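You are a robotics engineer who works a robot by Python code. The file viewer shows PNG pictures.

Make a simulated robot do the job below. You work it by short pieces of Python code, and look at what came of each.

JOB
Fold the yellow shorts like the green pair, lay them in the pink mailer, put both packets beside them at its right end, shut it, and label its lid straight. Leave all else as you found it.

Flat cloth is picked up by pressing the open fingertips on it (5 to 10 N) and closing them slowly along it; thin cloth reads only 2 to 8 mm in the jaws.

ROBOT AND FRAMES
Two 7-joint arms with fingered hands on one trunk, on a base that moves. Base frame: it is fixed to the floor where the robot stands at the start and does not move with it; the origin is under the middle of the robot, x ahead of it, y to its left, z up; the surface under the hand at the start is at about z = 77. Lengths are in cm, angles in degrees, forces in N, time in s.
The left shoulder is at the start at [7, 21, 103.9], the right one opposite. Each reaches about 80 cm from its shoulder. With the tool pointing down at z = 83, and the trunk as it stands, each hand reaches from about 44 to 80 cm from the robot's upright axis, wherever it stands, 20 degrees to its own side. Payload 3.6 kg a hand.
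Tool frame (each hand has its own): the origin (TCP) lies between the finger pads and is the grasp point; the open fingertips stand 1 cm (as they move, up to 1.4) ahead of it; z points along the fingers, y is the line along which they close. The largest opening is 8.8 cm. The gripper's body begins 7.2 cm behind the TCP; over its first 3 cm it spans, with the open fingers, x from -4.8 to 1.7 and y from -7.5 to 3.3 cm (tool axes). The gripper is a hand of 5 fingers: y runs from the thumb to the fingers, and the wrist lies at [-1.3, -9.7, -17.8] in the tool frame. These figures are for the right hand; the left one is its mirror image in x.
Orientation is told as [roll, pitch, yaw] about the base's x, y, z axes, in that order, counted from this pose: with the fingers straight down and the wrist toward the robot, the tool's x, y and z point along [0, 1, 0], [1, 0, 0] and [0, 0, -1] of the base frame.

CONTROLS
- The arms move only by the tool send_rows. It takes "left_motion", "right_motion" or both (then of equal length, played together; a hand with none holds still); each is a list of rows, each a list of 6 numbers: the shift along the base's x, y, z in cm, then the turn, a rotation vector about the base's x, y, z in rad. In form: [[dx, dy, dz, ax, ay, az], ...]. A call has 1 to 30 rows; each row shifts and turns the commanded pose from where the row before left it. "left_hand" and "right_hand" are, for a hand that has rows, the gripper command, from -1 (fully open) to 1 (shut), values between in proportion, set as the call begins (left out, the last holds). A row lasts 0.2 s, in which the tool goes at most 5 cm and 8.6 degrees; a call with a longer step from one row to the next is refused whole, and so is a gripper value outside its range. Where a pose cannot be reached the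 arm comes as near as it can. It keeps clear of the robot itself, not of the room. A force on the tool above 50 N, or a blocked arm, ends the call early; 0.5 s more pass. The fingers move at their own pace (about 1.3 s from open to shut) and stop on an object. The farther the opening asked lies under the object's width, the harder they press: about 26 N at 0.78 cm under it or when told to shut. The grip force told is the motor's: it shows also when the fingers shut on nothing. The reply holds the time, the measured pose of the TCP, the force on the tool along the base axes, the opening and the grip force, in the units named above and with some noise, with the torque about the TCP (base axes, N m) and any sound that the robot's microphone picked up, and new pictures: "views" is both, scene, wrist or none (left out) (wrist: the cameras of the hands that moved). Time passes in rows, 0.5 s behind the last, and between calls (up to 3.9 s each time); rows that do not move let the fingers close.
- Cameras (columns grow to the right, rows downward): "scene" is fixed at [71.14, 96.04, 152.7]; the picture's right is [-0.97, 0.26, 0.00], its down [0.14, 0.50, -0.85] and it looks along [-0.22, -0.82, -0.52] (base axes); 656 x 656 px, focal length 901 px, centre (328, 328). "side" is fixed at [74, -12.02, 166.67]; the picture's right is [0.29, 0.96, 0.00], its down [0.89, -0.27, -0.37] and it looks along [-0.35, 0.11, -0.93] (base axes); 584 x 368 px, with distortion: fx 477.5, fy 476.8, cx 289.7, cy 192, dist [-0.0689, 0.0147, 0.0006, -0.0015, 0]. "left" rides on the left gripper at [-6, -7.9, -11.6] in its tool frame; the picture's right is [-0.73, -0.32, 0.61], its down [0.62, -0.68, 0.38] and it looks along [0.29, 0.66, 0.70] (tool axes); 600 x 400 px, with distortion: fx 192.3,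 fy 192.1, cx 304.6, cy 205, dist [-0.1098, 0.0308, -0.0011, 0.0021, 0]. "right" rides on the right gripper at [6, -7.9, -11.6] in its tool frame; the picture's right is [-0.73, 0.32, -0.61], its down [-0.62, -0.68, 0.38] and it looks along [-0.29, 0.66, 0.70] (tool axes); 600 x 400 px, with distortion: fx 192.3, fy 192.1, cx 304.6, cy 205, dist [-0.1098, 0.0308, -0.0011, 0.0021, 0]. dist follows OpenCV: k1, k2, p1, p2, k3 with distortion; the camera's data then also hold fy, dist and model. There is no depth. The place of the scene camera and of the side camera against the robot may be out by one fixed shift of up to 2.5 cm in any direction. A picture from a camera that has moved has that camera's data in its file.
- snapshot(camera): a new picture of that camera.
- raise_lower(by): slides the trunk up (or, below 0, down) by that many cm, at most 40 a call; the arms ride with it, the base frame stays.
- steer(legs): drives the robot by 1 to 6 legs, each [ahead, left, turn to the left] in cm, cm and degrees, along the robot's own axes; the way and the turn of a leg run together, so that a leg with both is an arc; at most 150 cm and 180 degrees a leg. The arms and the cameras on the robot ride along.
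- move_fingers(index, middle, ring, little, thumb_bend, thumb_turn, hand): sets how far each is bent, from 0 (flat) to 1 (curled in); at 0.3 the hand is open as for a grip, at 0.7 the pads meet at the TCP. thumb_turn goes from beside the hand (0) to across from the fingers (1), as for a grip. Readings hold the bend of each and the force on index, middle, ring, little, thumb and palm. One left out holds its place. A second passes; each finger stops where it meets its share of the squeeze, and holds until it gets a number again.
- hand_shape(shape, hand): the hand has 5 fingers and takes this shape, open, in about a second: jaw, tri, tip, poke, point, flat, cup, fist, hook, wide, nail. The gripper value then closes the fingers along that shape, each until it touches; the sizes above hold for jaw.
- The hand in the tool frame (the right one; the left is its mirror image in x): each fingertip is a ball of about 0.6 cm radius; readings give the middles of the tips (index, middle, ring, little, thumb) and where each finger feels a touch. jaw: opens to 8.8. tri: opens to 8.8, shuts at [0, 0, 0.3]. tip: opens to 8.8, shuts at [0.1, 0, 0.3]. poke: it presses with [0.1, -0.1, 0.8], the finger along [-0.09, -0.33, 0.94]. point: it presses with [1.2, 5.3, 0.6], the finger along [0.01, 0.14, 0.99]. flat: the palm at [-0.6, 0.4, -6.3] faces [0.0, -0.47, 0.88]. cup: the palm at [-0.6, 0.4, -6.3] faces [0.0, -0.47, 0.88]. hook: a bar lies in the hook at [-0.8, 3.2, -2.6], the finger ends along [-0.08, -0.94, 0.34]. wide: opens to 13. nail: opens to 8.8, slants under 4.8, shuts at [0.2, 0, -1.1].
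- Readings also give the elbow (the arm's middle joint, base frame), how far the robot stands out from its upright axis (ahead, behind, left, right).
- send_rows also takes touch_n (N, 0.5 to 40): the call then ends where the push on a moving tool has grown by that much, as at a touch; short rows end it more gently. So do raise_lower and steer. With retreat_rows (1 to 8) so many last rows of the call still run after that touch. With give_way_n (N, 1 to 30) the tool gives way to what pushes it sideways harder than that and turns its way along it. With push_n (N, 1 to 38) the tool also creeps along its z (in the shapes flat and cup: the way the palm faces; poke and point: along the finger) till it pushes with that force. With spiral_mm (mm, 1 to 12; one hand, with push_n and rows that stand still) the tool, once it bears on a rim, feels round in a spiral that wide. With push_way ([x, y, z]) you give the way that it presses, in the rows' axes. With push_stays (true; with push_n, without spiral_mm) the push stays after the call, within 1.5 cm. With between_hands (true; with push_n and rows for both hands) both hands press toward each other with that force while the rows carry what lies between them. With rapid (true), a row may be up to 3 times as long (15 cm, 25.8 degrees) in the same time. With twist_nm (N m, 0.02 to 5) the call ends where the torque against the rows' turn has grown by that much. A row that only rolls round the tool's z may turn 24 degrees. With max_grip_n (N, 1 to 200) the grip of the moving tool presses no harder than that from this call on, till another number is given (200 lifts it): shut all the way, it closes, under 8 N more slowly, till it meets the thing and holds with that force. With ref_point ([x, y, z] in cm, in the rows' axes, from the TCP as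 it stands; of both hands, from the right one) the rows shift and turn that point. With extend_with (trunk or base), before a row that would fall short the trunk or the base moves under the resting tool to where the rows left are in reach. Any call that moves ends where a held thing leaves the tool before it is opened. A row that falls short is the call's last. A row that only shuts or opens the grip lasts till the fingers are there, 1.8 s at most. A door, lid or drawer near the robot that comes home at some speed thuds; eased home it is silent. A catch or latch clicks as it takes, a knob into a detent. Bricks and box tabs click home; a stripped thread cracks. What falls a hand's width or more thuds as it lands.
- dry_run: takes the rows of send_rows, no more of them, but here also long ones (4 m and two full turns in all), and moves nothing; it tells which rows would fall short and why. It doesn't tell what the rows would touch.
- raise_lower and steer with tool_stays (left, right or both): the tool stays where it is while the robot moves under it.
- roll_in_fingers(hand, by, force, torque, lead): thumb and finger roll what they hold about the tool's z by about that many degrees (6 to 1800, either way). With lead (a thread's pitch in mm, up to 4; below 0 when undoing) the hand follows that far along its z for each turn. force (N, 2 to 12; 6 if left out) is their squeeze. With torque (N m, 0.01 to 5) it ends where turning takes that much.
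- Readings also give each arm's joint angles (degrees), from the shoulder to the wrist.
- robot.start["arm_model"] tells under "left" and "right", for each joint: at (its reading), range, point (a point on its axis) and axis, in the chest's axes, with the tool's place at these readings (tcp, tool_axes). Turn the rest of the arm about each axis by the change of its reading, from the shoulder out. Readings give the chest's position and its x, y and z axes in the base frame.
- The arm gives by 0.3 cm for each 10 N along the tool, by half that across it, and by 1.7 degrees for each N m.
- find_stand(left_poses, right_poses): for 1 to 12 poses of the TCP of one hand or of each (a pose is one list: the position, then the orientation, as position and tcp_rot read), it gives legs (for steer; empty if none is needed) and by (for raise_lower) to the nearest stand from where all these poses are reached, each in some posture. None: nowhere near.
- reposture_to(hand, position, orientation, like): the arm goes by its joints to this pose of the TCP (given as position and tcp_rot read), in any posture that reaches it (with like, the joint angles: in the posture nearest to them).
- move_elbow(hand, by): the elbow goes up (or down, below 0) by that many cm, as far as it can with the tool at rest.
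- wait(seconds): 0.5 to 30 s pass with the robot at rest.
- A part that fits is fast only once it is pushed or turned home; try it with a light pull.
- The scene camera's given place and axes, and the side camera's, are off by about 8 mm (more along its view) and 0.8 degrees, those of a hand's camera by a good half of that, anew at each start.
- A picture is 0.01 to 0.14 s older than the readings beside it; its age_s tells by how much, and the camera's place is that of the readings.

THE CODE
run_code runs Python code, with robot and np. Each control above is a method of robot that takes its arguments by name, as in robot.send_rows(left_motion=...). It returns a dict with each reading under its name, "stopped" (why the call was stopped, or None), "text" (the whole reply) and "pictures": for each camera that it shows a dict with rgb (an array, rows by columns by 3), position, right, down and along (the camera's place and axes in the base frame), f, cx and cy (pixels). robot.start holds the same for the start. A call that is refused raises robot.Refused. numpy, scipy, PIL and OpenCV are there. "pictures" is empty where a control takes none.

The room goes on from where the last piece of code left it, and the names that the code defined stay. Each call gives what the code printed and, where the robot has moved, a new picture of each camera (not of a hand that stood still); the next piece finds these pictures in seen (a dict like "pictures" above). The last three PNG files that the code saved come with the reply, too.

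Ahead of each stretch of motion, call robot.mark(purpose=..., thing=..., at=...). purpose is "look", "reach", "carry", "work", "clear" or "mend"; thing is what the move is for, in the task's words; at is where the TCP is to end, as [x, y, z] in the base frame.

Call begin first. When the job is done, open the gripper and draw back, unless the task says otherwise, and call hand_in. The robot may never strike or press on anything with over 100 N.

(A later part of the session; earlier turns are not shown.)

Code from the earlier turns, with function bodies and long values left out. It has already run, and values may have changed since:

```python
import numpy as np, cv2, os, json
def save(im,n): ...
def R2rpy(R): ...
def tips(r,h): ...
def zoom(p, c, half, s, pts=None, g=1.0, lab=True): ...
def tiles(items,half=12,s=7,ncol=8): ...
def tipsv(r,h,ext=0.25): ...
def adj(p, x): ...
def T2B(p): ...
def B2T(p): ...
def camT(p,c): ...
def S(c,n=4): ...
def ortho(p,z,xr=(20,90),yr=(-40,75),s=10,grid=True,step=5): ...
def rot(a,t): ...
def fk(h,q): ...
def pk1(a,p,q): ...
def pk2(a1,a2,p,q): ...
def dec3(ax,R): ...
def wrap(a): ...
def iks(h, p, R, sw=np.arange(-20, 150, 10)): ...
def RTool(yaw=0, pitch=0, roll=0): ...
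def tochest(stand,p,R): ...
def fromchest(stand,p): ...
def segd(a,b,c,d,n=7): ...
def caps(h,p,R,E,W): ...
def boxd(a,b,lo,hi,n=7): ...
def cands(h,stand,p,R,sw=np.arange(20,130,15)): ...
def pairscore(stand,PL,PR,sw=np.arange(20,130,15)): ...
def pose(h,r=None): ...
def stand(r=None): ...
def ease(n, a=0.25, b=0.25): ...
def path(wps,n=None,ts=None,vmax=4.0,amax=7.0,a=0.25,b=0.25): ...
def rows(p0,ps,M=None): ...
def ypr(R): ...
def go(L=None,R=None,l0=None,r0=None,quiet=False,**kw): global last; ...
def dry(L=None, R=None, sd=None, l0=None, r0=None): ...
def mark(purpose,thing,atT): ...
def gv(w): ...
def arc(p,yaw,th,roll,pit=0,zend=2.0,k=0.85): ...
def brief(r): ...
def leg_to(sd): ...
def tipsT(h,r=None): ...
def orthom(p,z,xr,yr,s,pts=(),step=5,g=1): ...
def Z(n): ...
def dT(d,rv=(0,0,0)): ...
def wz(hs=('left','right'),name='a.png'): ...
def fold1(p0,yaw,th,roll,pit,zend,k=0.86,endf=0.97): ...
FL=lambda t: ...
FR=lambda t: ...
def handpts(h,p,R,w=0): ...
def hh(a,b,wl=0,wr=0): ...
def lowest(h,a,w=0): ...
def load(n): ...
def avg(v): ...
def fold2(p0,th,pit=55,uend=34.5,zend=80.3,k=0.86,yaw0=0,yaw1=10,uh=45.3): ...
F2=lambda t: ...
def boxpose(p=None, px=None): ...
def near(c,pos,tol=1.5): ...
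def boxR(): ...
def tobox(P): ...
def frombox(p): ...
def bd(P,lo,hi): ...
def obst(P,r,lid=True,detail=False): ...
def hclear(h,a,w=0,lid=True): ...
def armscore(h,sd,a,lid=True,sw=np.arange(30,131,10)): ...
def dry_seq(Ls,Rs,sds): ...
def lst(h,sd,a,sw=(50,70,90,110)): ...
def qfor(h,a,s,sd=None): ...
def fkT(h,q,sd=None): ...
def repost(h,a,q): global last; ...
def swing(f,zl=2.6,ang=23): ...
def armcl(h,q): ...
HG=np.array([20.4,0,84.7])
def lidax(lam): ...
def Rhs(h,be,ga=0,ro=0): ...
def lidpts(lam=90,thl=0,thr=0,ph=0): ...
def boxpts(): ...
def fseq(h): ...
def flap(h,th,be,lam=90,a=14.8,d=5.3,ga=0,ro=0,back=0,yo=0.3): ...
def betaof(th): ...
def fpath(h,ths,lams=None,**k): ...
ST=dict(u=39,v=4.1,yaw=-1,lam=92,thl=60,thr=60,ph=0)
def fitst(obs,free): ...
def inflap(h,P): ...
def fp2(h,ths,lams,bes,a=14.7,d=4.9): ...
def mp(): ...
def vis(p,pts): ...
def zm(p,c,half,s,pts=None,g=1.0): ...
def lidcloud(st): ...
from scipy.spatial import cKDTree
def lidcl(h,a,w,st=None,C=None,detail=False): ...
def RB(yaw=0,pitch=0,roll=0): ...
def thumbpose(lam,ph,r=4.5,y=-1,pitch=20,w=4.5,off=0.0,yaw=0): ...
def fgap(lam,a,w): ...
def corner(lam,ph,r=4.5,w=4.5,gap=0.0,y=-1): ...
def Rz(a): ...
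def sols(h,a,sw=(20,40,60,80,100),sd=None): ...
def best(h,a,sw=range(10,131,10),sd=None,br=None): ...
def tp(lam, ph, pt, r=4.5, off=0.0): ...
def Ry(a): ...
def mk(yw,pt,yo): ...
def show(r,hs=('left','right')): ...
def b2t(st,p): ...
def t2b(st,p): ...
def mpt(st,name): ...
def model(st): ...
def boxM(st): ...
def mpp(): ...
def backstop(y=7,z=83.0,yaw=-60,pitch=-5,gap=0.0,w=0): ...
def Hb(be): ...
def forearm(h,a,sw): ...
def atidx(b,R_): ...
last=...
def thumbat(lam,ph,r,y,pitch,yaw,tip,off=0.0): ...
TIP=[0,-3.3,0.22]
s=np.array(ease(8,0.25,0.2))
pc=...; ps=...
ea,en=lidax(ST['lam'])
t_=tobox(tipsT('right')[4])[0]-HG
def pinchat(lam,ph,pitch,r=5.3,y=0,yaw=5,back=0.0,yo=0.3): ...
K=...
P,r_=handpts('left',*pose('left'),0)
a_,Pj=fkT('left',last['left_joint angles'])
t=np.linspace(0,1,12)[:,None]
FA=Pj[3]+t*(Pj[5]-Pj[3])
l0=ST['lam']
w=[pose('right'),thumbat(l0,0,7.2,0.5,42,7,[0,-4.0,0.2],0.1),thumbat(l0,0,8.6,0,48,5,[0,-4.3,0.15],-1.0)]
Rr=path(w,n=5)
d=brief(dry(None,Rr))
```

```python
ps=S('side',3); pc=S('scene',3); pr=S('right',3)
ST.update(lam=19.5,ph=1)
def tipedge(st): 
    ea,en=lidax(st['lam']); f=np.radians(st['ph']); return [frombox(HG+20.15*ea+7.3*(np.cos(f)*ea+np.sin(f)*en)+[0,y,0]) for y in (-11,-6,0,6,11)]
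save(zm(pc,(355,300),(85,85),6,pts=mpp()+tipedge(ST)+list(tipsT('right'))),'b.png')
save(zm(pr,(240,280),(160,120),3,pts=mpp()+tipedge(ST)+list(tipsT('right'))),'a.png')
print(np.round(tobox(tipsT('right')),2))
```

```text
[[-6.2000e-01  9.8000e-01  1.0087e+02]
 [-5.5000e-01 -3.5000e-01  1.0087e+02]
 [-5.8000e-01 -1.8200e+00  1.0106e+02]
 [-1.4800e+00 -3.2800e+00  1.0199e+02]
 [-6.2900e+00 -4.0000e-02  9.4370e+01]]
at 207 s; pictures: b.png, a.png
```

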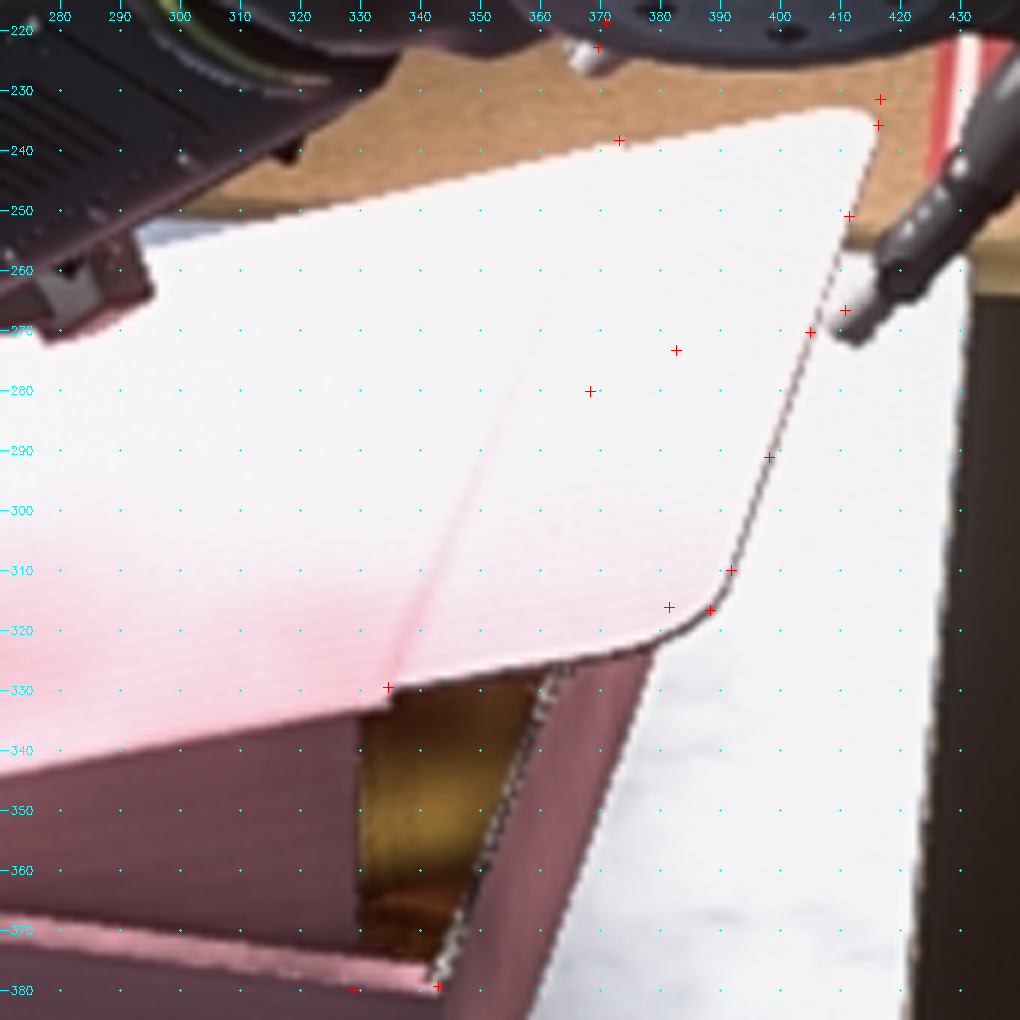

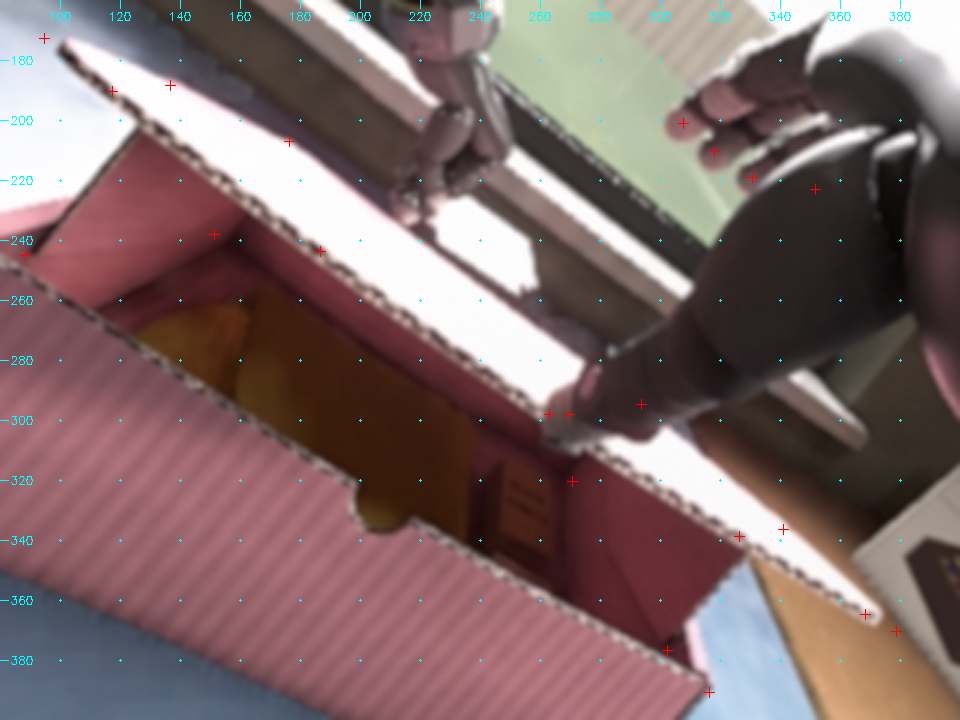

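```python
TW=np.array(last['right_fingertips'][4])
def thumbxy(b,pitch,yaw): R_=RB(yaw,pitch); return frombox(b)-R_@TW,R_
G=pinchat(19.5,1,72,r=5.4,yaw=1)
w=[pose('right'),thumbxy([-7.0,0,93.3],54,4),thumbxy([-6.7,0,90.8],64,2),G]
Rr=path(w,n=8); C=lidcloud(ST)
print([lidcl('right',a,7.5,C=C) for a in Rr])
d=brief(dry(None,Rr)); print(d)
if 'every row' in d:
    mark('mend','front flap of the lid',G[0]); go(None,Rr)
    if last['stopped'] is None:
        last=robot.send_rows(right_motion=Z(1),right_hand=1,max_grip_n=18); show(last); print(last['right_fingertips'])
```

```text
[(0.3, 'tuck'), (0.7, 'tuck'), (1.0, 'tuck'), (1.6, 'tuck'), (2.4, 'tuck'), (2.9, 'tuck'), (3.2, 'tuck'), (3.3, 'tuck')]
every row is in reach
t 209.5 stopped: None | stand [ -5.1   6.   -2.1 118.6] | sound None
  right p [35.09  3.8  93.61] box [-3.83 -0.11 93.61] F [-0.7  0.   0.2] mean None w 7.5 g 0.0 ff [0.0, 0.0, 0.1, 0.0, 0.0, 0.1] 
     q [-2.3, 16.8, -61.9, 114.5, 78.7, 64.2, -90.4] elb [  1. -22.  88.] touch None
t 212.8 stopped: None | stand [ -5.1   6.   -2.1 118.6] | sound None
  left p [59.64  8.1  86.08] box [20.24  6.36 86.08] F [-0.4  0.2  7.8] mean [ 0.2 -0.9  7.8] w 0.01 g 26.2 ff [7.8, 0.0, 0.0, 0.0, 0.0, 0.0] 
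     q [95.0, 13.1, -137.6, 61.5, -19.0, 16.2, 129.9] elb [ 33.  31. 119.] touch [[-0.76, -0.43, 0.63], None, None, None, None]
  right p [35.13  3.77 93.61] box [-3.78 -0.14 93.61] F [ 0.7 -1.   0.8] mean [ 0.  -0.1  0. ] w 0.0 g 18.0 ff [11.6, 3.1, 2.8, 1.0, 17.8, 0.0] 
     q [-2.3, 16.8, -61.9, 114.6, 78.8, 64.1, -90.6] elb [  1. -22.  88.] touch [[0.58, -0.28, 0.28], [-0.94, -0.31, 0.31], [-2.32, -0.29, 0.14], [-3.54, -0.33, -1.02], [0.1, -0.59, 0.32]]
[[0.51, 0.07, 0.38], [-0.88, 0.08, 0.26], [-2.39, 0.14, -0.08], [-3.62, 0.11, -1.02], [-0.04, -0.9, 0.37]]
at 213 s; pictures: scene, right, side
```

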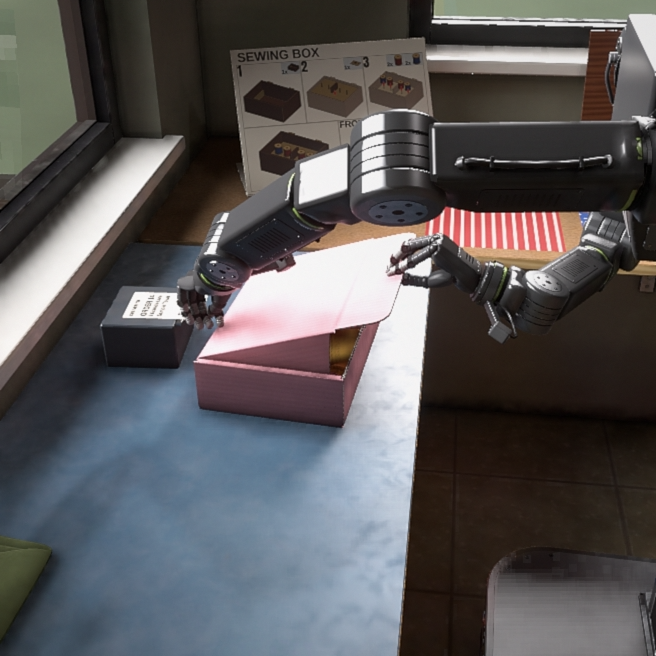

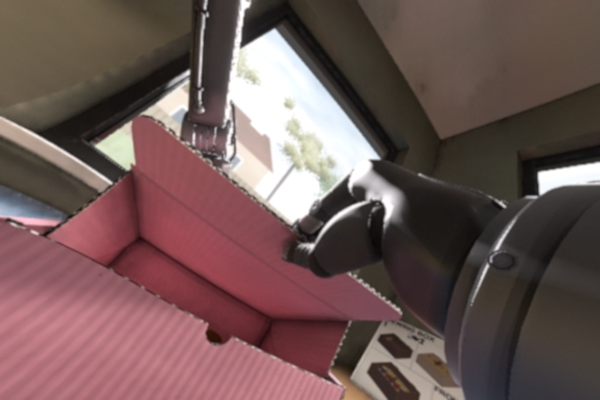

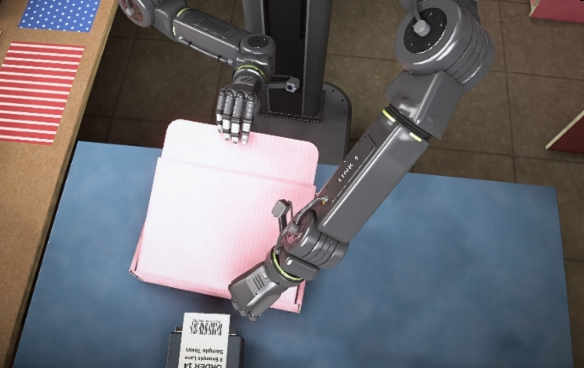

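```python
s=np.array(ease(11,0.25,0.15)); k=[0,0.3,0.6,0.82,1]
Rr=[pinchat(np.interp(x,k,[19.5,27,34,37,37]),np.interp(x,k,[1,6,17,33,48]),np.interp(x,k,[72,82,91,95,96]),r=5.4,yaw=1,yo=0.4) for x in s]
d=brief(dry(None,Rr+[pinchat(37,75,96,yaw=1),pinchat(37,100,95,yaw=1)])); print(d)
if 'every row' in d:
    mark('work','front flap of the lid',Rr[-1][0]); go(None,Rr); show(last,['left']); print(last['right_fingertips'],last['right_torque'])
    pc=S('scene',3); ST.update(lam=37,ph=48)
    save(zm(pc,(320,300),(135,135),4,pts=mpp()+tipedge(ST)),'b.png')
```

```text
every row is in reach
t 215.5 stopped: None | stand [ -5.2   5.9  -2.1 118.7] | sound None
  right p [36.83  3.75 96.21] box [-2.080e+00 -1.000e-02  9.621e+01] F [-12.6  -2.1   5.5] mean None w 0.0 g 17.6 ff [11.1, 4.8, 4.4, 4.6, 19.7, 0.0] 
     q [1.3, 12.9, -56.6, 98.7, 50.5, 69.1, -67.1] elb [  3. -20.  88.] touch [[0.6, -0.19, 0.34], [-1.01, -0.24, 0.32], [-2.28, -0.16, -0.03], [-3.59, -0.05, -1.0], [0.0, -0.46, 0.26]]
t 215.5 stopped: None | stand [ -5.2   5.9  -2.1 118.7] | sound None
  left p [59.76  8.21 86.48] box [20.36  6.49 86.48] F [8.1 0.6 8.8] mean None w 0.01 g 26.3 ff [12.5, 0.1, 0.0, 0.0, 0.0, 0.0] 
     q [95.0, 13.1, -137.5, 61.0, -19.0, 16.3, 129.7] elb [ 33.  31. 119.] touch [[-0.79, -0.23, 0.63], None, None, None, None]
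[[0.63, 0.09, 0.27], [-0.99, 0.16, 0.47], [-2.26, 0.26, 0.15], [-3.59, 0.26, -0.9], [-0.02, -0.86, 0.21]] [-0.2, 0.17, -0.06]
at 215 s; pictures: scene, right, side, b.png
```

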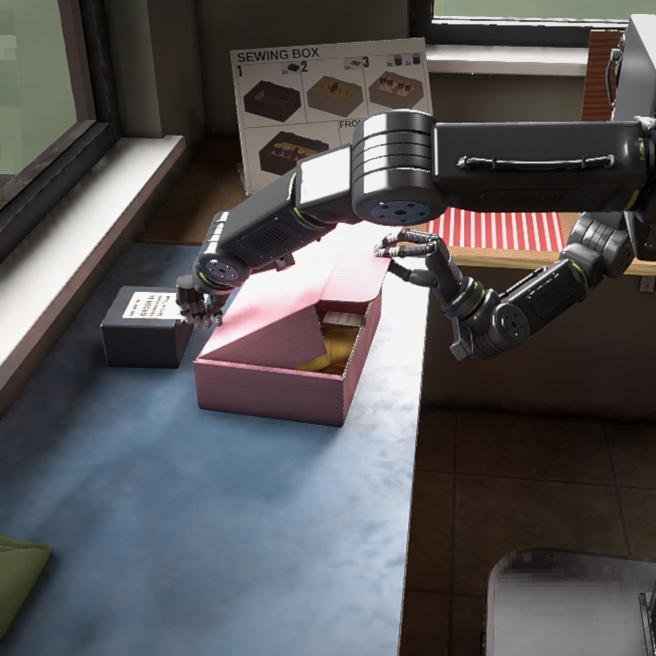

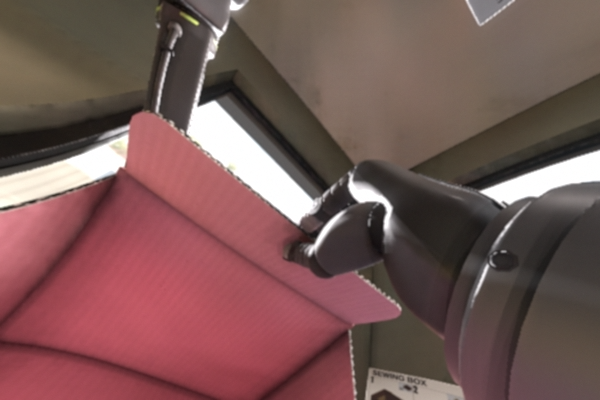

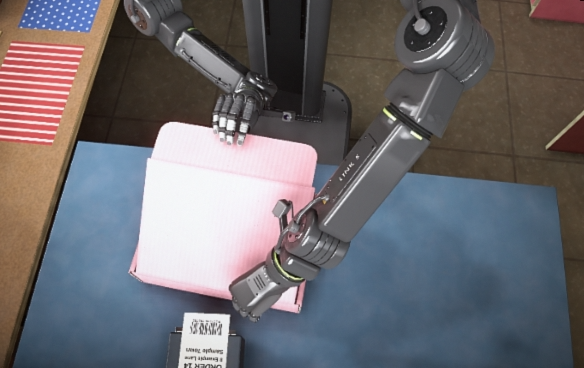

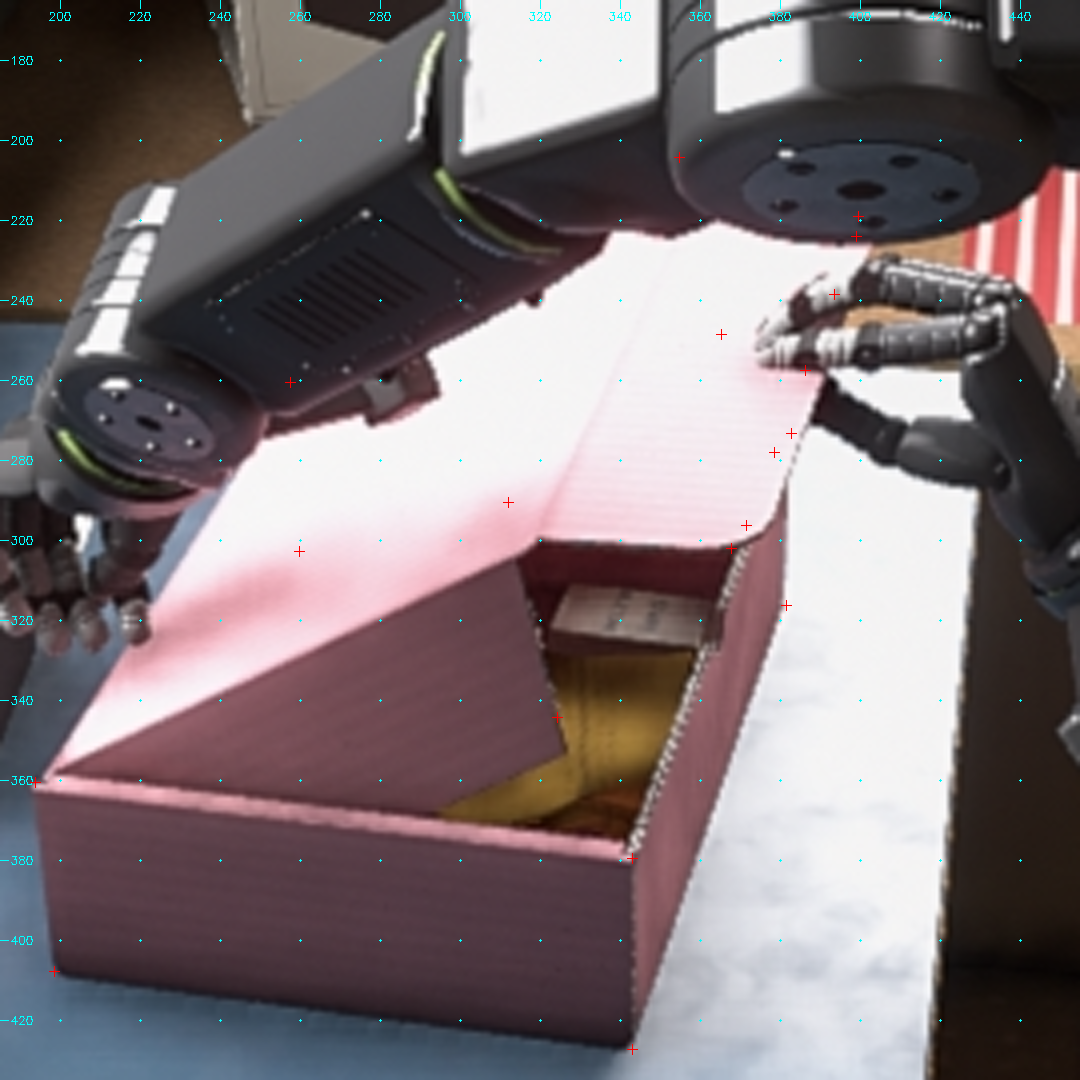

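```python
s=np.array(ease(7,0.25,0.15))
cmd=Rr[-1]
Rr=[pinchat(37,48+32*x,96,r=5.4,yaw=1,yo=0.4) for x in s]
mark('work','front flap of the lid',Rr[-1][0]); go(None,Rr,r0=cmd,max_grip_n=10); show(last,['left']); print(last['right_fingertips'],B2T(last['right_torque']),tobox(Rr[-1][0]))
pc=S('scene',3); ST.update(lam=37,ph=80)
save(zm(pc,(320,300),(135,135),4,pts=mpp()+tipedge(ST)),'b.png')
```

```text
t 217.2 stopped: None | stand [ -5.1   5.9  -2.1 118.7] | sound None
  right p [38.17  3.66 93.76] box [-7.400e-01  3.000e-02  9.376e+01] F [-14.2  -2.7   6.8] mean None w 0.0 g 10.1 ff [13.7, 11.1, 2.7, 0.0, 13.4, 0.0] 
     q [3.4, 11.3, -56.5, 90.7, 49.0, 72.9, -61.8] elb [  4. -19.  88.] touch [[0.63, 0.12, 0.52], [-0.87, 0.19, 0.9], [-2.44, -0.01, 0.26], None, [0.15, -1.16, -1.5]]
t 217.2 stopped: None | stand [ -5.1   5.9  -2.1 118.7] | sound None
  left p [59.83  8.28 86.5 ] box [20.42  6.57 86.5 ] F [11.7  0.7  6.5] mean None w 0.01 g 25.9 ff [12.6, 0.1, 0.1, 0.0, 0.0, 0.0] 
     q [95.1, 13.2, -137.6, 61.2, -19.1, 16.1, 129.8] elb [ 33.  31. 119.] touch [[-0.79, -0.26, 0.7], None, None, None, None]
[[0.54, 0.27, 0.37], [-0.73, 0.5, 0.4], [-2.36, 0.33, -0.04], [-3.59, 0.22, -1.08], [0.15, -0.95, 0.27]] [-0.12523288 -0.34600105 -0.05      ] [[ 1.80683391e-02 -5.93674939e-03  9.35102318e+01]]
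at 217 s; pictures: scene, right, side, b.png
```

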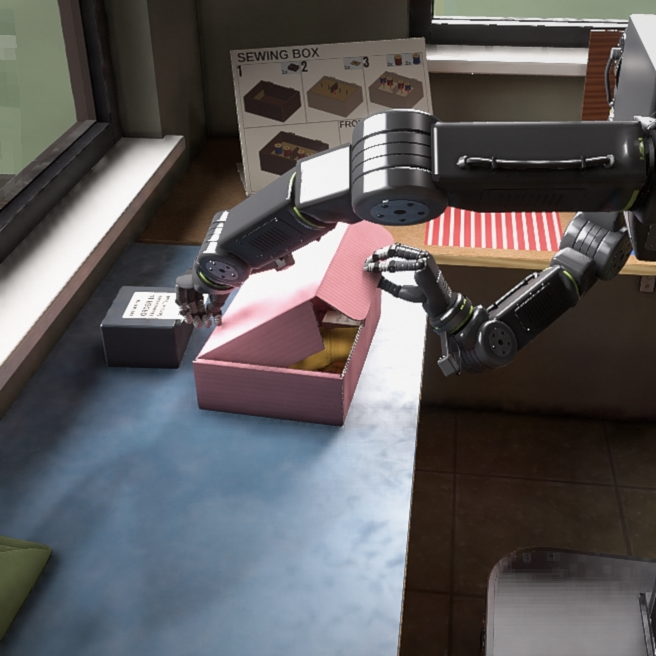

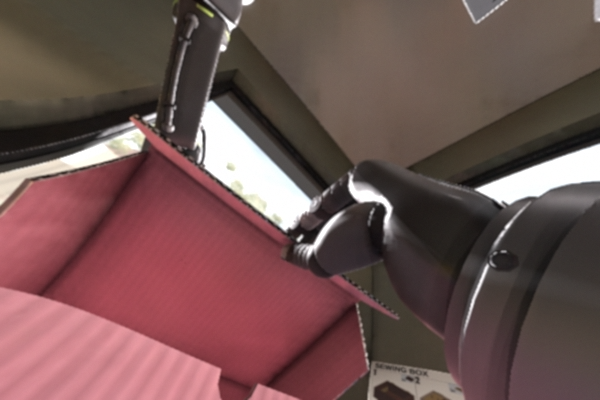

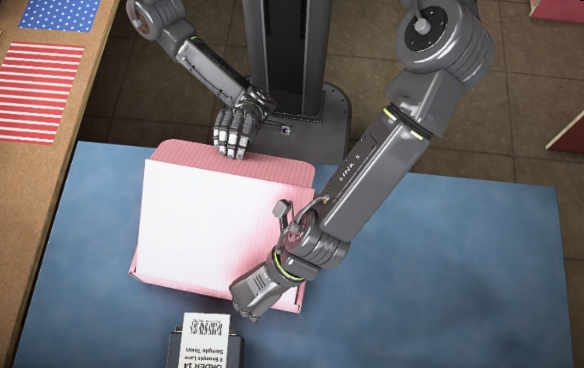

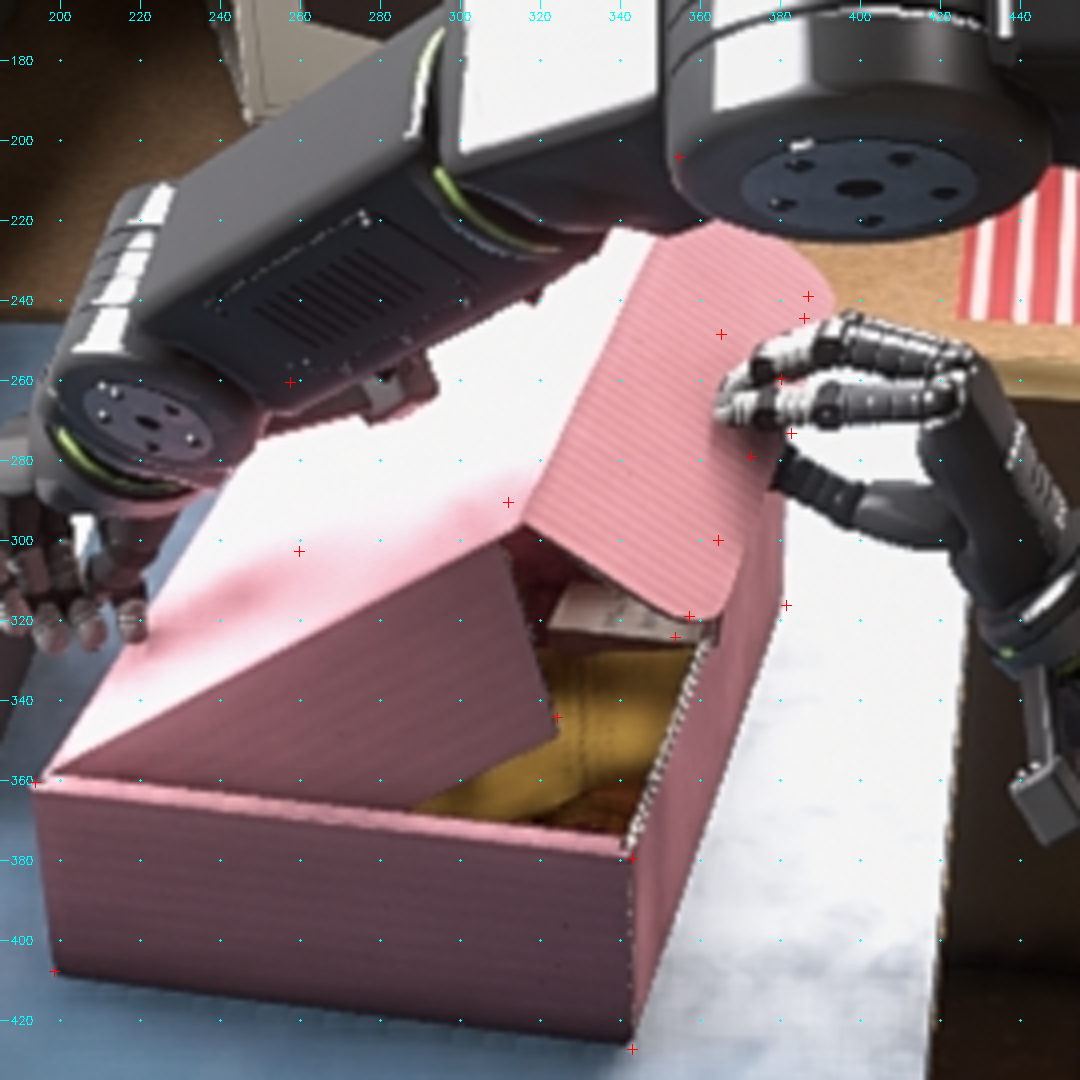

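```python
s=np.array(ease(5,0.3,0.2))
cmd=Rr[-1]
Rr=[pinchat(37,80+13*x,96-2*x,r=5.4,yaw=1,yo=0.4) for x in s]
mark('work','front flap of the lid',Rr[-1][0]); go(None,Rr,r0=cmd,max_grip_n=3); show(last,['left']); print(last['right_fingertips'],B2T(last['right_torque']),tobox(Rr[-1][0]))
pc=S('scene',3); ST.update(lam=36,ph=88)
save(zm(pc,(320,300),(135,135),4,pts=mpp()+tipedge(ST)),'b.png')
```

```text
t 218.7 stopped: None | stand [ -5.3   6.   -2.1 118.6] | sound None
  right p [39.18  3.51 93.  ] box [ 2.7e-01 -3.0e-02  9.3e+01] F [-13.6  -2.2   6.2] mean None w 0.0 g 3.4 ff [10.4, 14.8, 0.0, 0.0, 10.3, 0.0] 
     q [4.0, 10.6, -55.7, 89.1, 50.2, 72.1, -61.0] elb [  5. -19.  88.] touch [[0.51, 0.19, 0.56], [-1.29, 0.55, 1.09], None, None, [0.07, -1.46, -0.95]]
t 218.7 stopped: None | stand [ -5.3   6.   -2.1 118.6] | sound None
  left p [59.86  8.3  86.52] box [20.44  6.58 86.52] F [11.3  0.8  8.5] mean None w 0.01 g 26.8 ff [13.1, 0.1, 0.0, 0.0, 0.0, 0.1] 
     q [95.2, 13.2, -137.6, 61.3, -19.1, 16.1, 129.8] elb [ 33.  31. 119.] touch [[-0.83, -0.26, 0.65], None, None, None, None]
[[0.49, 0.39, 0.36], [-1.0, 0.82, 0.4], [-2.34, 0.49, 0.0], [-3.59, 0.22, -1.08], [0.19, -1.6, 0.5]] [-0.09021173 -0.42890773 -0.17      ] [[ 9.60730819e-01 -5.70993531e-03  9.27278685e+01]]
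at 219 s; pictures: scene, right, side, b.png
```

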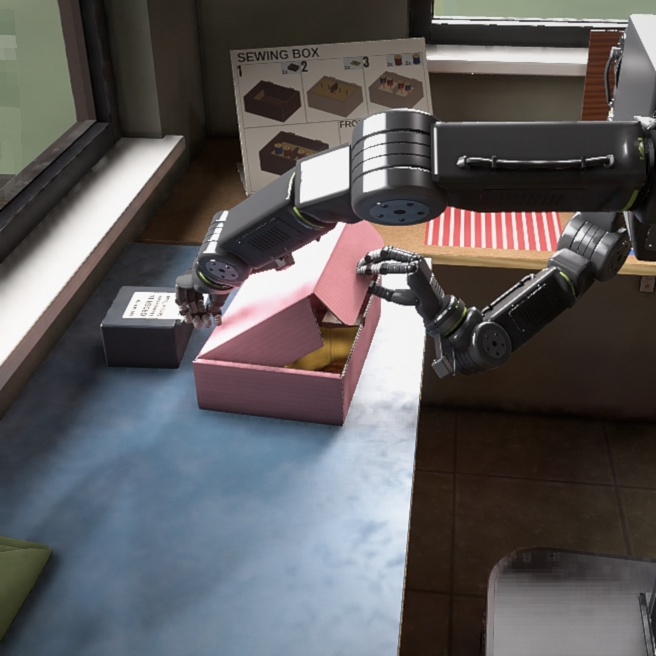

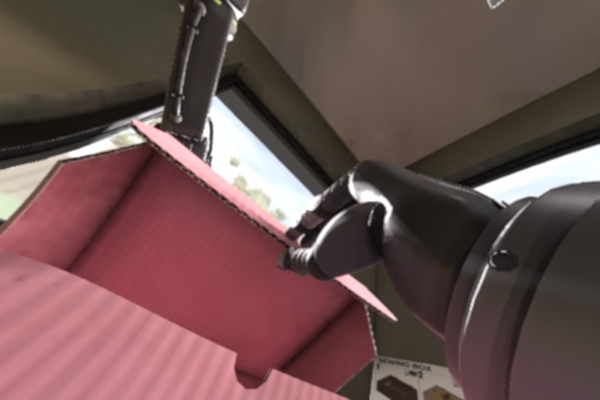

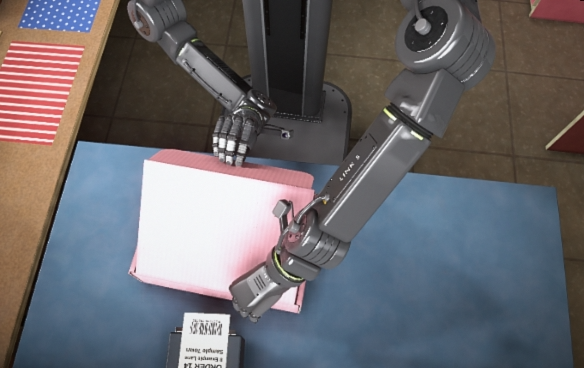

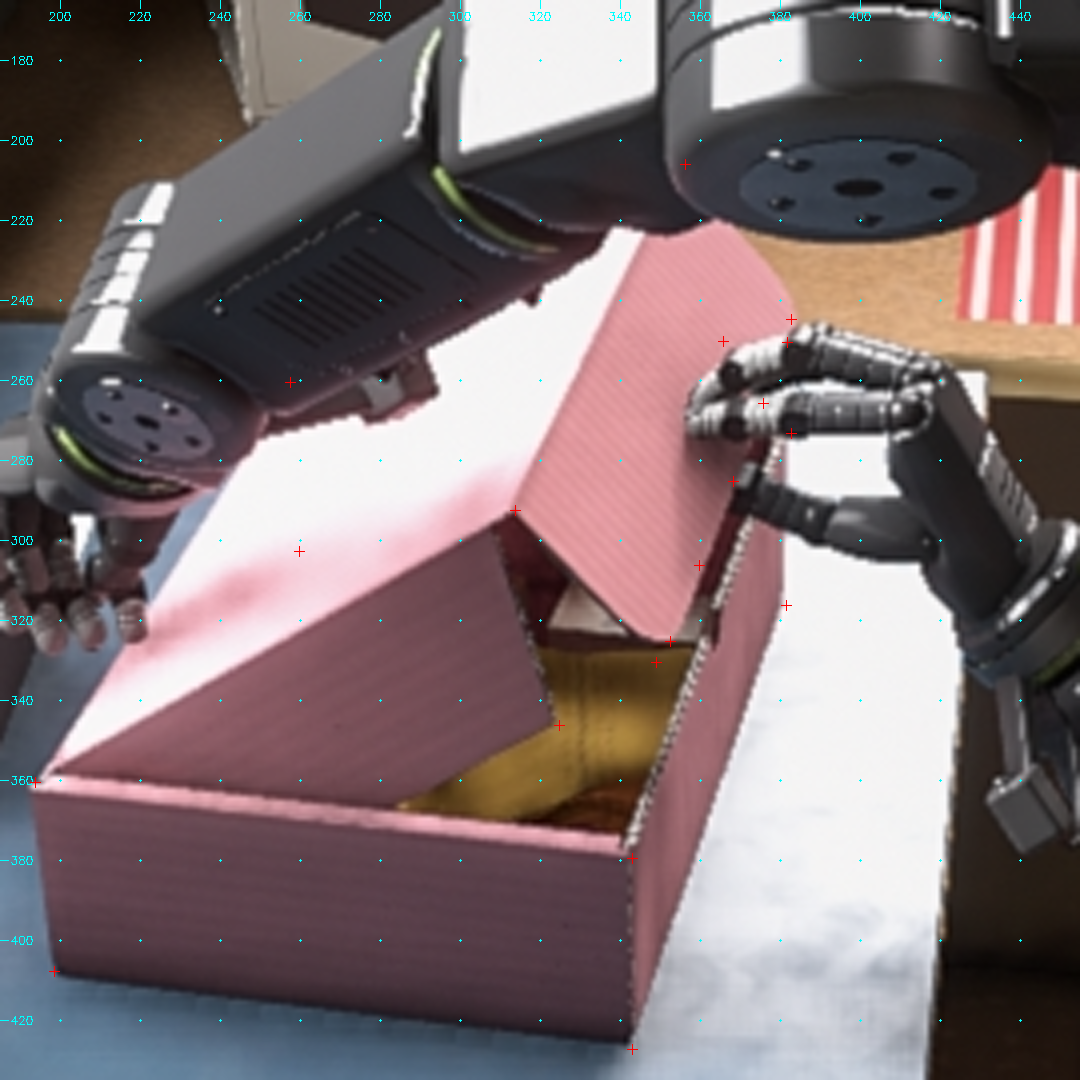

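```python
print(last['right_bend'])
mark('work','front flap of the lid',pose('right')[0])
last=robot.move_fingers(hand='right',thumb_bend=0.3); show(last); print(last['right_fingertips'],last['right_bend'],B2T(last['right_torque']))
pc=S('scene',3); ST.update(lam=36,ph=90)
save(zm(pc,(320,300),(135,135),4,pts=mpp()+tipedge(ST)),'b.png')
```

```text
[0.68, 0.67, 0.7, 0.72, 0.69, 1.0]
t 220.2 stopped: None | stand [ -5.    6.   -2.1 118.6] | sound None
  left p [59.83  8.24 86.51] box [20.42  6.52 86.51] F [7.1 0.8 8.1] mean [8.1 0.6 9.1] w 0.01 g 25.5 ff [11.9, 0.0, 0.0, 0.0, 0.0, 0.0] 
     q [95.4, 13.3, -137.7, 61.8, -19.0, 16.0, 129.9] elb [ 33.  31. 119.] touch [[-0.78, -0.31, 0.73], None, None, None, None]
  right p [39.46  3.55 92.69] box [5.500e-01 3.000e-02 9.269e+01] F [-4.8 -1.5  1.7] mean [-7.3 -1.2  2.8] w 2.9 g 2.5 ff [3.0, 2.3, 0.1, 0.1, 0.0, 0.0] 
     q [3.9, 10.6, -55.5, 89.5, 51.0, 71.2, -61.3] elb [  5. -19.  88.] touch [[0.71, 0.18, 0.73], [-1.31, 0.58, 1.06], None, None, None]
[[0.56, 0.46, 0.38], [-1.0, 0.78, 0.48], [-2.34, 0.49, 0.0], [-3.59, 0.22, -1.08], [-0.22, -3.91, 0.39]] [0.67, 0.67, 0.7, 0.72, 0.33, 1.0] [-0.01739122 -0.06162423 -0.04      ]
at 220 s; pictures: scene, right, side, b.png
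```

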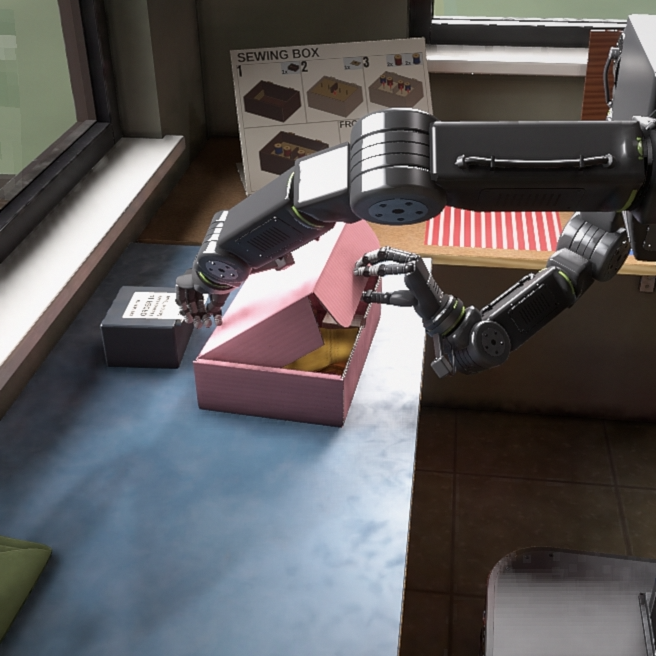

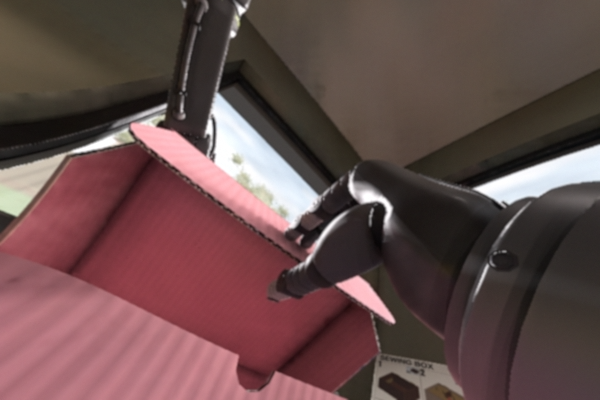

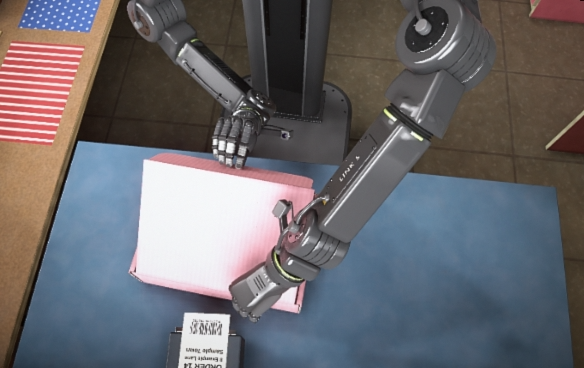

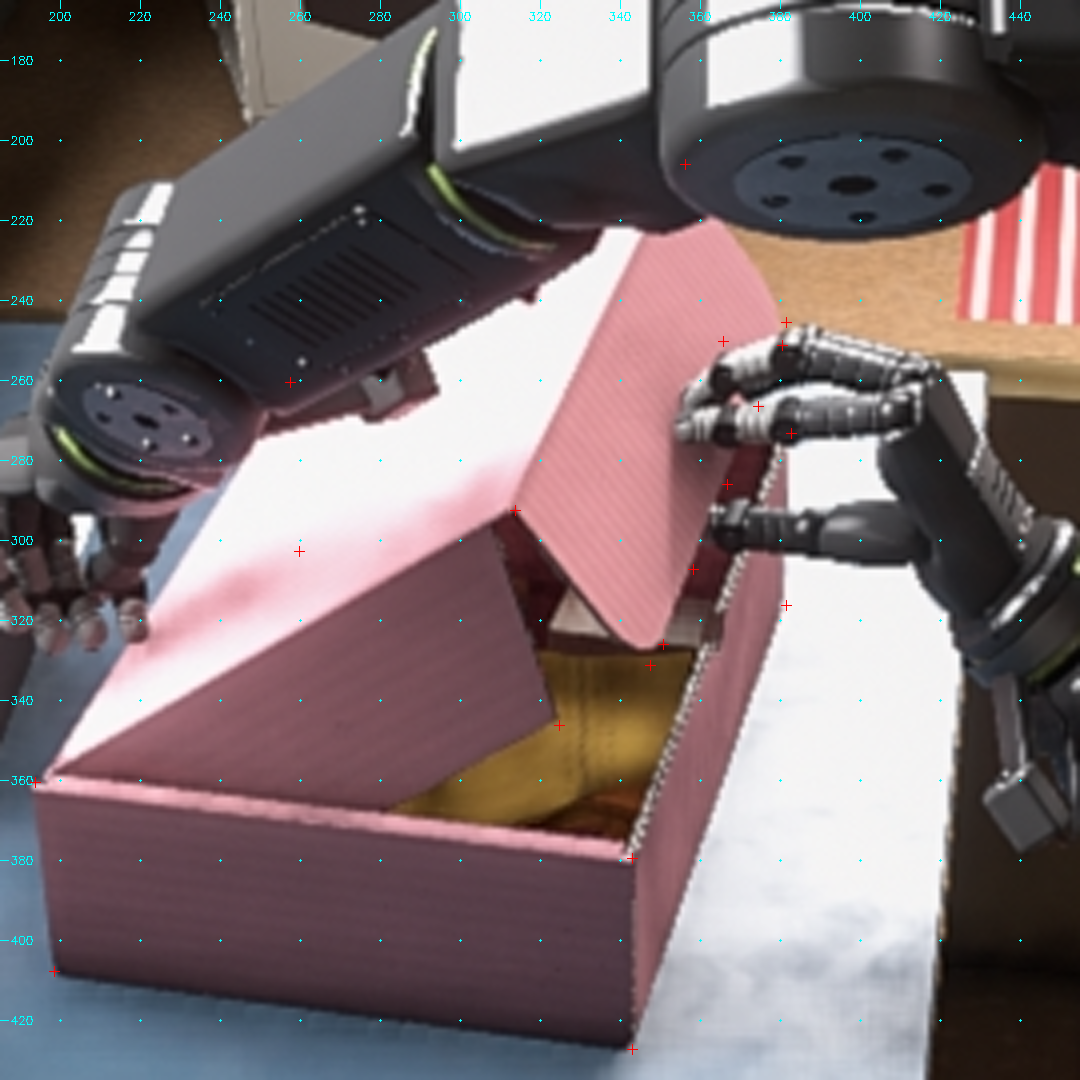

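```python
ST.update(lam=36,ph=92)
def inflapF(P,lam,ph):
    ea,en=lidax(lam); f=np.radians(ph); ff=np.cos(f)*ea+np.sin(f)*en; no=np.sin(f)*ea-np.cos(f)*en
    q=tobox(P)-HG-20.15*ea; return np.round(np.c_[q@ff,q@no],2)
print(inflapF(tipsT('right'),36,92).tolist())
cmd=Rr[-1]; DEF=cmd[0]-pose('right')[0]; print('deflection',DEF@boxR())
FT=np.array(last['right_fingertips']); FM=(FT[0]+FT[1])/2
r0,o0=inflapF(pose('right')[0]+pose('right')[1]@FM,36,92)[0]; print(r0,o0)
def fingat(lam,ph,pitch,r,off):
    ea,en=lidax(lam); f=np.radians(ph); ff=np.cos(f)*ea+np.sin(f)*en; no=np.sin(f)*ea-np.cos(f)*en
    t=frombox(HG+20.15*ea+r*ff+off*no+[0,-0.1,0]); R_=RB(1,pitch); return t-R_@FM,R_
for lam,ph,pt in ((36,92,94),(31,94,82),(26,96,70),(23.5,108,61),(19,108,60),(15,104,60)):
    rel=(ph-lam-56)+(94-pt); a=fingat(lam,ph,pt,r0-0.6*np.radians(rel),o0); ea,en=lidax(lam); f=np.radians(ph)
    print(lam,ph,pt,'fingers',np.round(tobox(a[0]+FT[:2]@a[1].T)[:,[0,2]],1).tolist(),'thumb',np.round(tobox(a[0]+a[1]@FT[4])[0],1),'edge',np.round(HG+20.15*ea+7.3*(np.cos(f)*ea+np.sin(f)*en),2),hh(pose('left'),a,0,2))
```

```text
[[4.59, 0.79], [4.27, 0.88], [4.79, 1.06], [5.67, 1.72], [8.0, -1.95]]
deflection [ 0.41452392 -0.03840738  0.0378685 ]
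4.43 0.83
36 92 94 fingers [[0.9, 93.2], [1.0, 93.5]] thumb [ 1.2 -0.1 88.8] edge [2.000e-02 0.000e+00 9.049e+01] 9.6
31 94 82 fingers [[0.4, 91.5], [0.6, 91.8]] thumb [-0.2 -0.1 87.2] edge [-0.19  0.   88.57] 10.4
26 96 70 fingers [[0.0, 89.9], [0.2, 90.2]] thumb [-1.5 -0.1 85.8] edge [-0.21  0.   86.67] 11.2
23.5 108 61 fingers [[0.6, 88.9], [0.9, 89.2]] thumb [-1.5 -0.1 85.1] edge [ 1.22  0.   85.47] 10.8
19 108 60 fingers [[0.3, 87.4], [0.6, 87.7]] thumb [-1.8 -0.1 83.6] edge [ 1.22  0.   83.96] 11.7
15 104 60 fingers [[-0.1, 86.1], [0.2, 86.3]] thumb [-2.3 -0.1 82.3] edge [ 0.81  0.   82.62] 12.7
at 220 s; pictures: none, as the robot has not moved
```

```python
def tuck(lam,ph,pt,dr=0.0):
    rel=(ph-lam-56)+(94-pt); a=fingat(lam,ph,pt,r0-0.6*np.radians(rel)+dr,o0); return (a[0]+boxR()@np.array([0.35,0,0]),a[1])
s=np.array(ease(9,0.25,0.2)); k=[0,0.5,1]
Rr=[tuck(np.interp(x,k,[36,31,25.5]),np.interp(x,k,[92,94,98]),np.interp(x,k,[94,82,68])) for x in s]
d=brief(dry(None,Rr+[tuck(23.5,108,61),tuck(19,108,60),tuck(15,104,60)])); print(d)
if 'every row' in d:
    mark('work','front flap of the lid',Rr[-1][0]); go(None,Rr,r0=cmd,max_grip_n=200); cmd=Rr[-1]; show(last,['left']); print(last['right_fingertips'],tobox(cmd[0]))
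    pc=S('scene',3); pr=S('right',3); ST.update(lam=25.5,ph=98)
    save(zm(pc,(340,320),(100,115),5,pts=mpp()+tipedge(ST)),'b.png'); save(zm(pr,(260,280),(160,120),3,pts=mpp()+tipedge(ST)),'a.png')
```

```text
every row is in reach
t 222.5 stopped: None | stand [ -5.2   6.1  -2.1 118.7] | sound None
  right p [38.64  3.79 89.37] box [-0.29  0.2  89.37] F [-3.9 -0.5  1. ] mean None w 4.76 g 2.3 ff [3.2, 2.1, 0.0, 0.0, 0.1, 0.1] 
     q [-8.5, 8.0, -48.5, 105.4, 72.3, 51.8, -82.4] elb [ -2. -17.  88.] touch [[0.65, 0.75, 1.0], [-0.7, 0.45, 0.94], None, None, None]
t 222.5 stopped: None | stand [ -5.2   6.1  -2.1 118.7] | sound None
  left p [59.83  8.26 86.2 ] box [20.42  6.54 86.2 ] F [5.4 0.6 7.3] mean None w 0.01 g 25.9 ff [9.5, 0.1, 0.0, 0.0, 0.0, 0.0] 
     q [95.2, 13.2, -137.7, 61.6, -19.0, 16.1, 129.8] elb [ 33.  31. 119.] touch [[-0.85, -0.26, 0.62], None, None, None, None]
[[0.56, 0.46, 0.38], [-0.95, 0.66, 0.3], [-2.34, 0.49, 0.0], [-3.59, 0.22, -1.08], [-0.39, -5.73, -0.14]] [[-6.16620092e-02  1.08954982e-01  8.94101054e+01]]
at 222 s; pictures: scene, right, side, b.png, a.png
```

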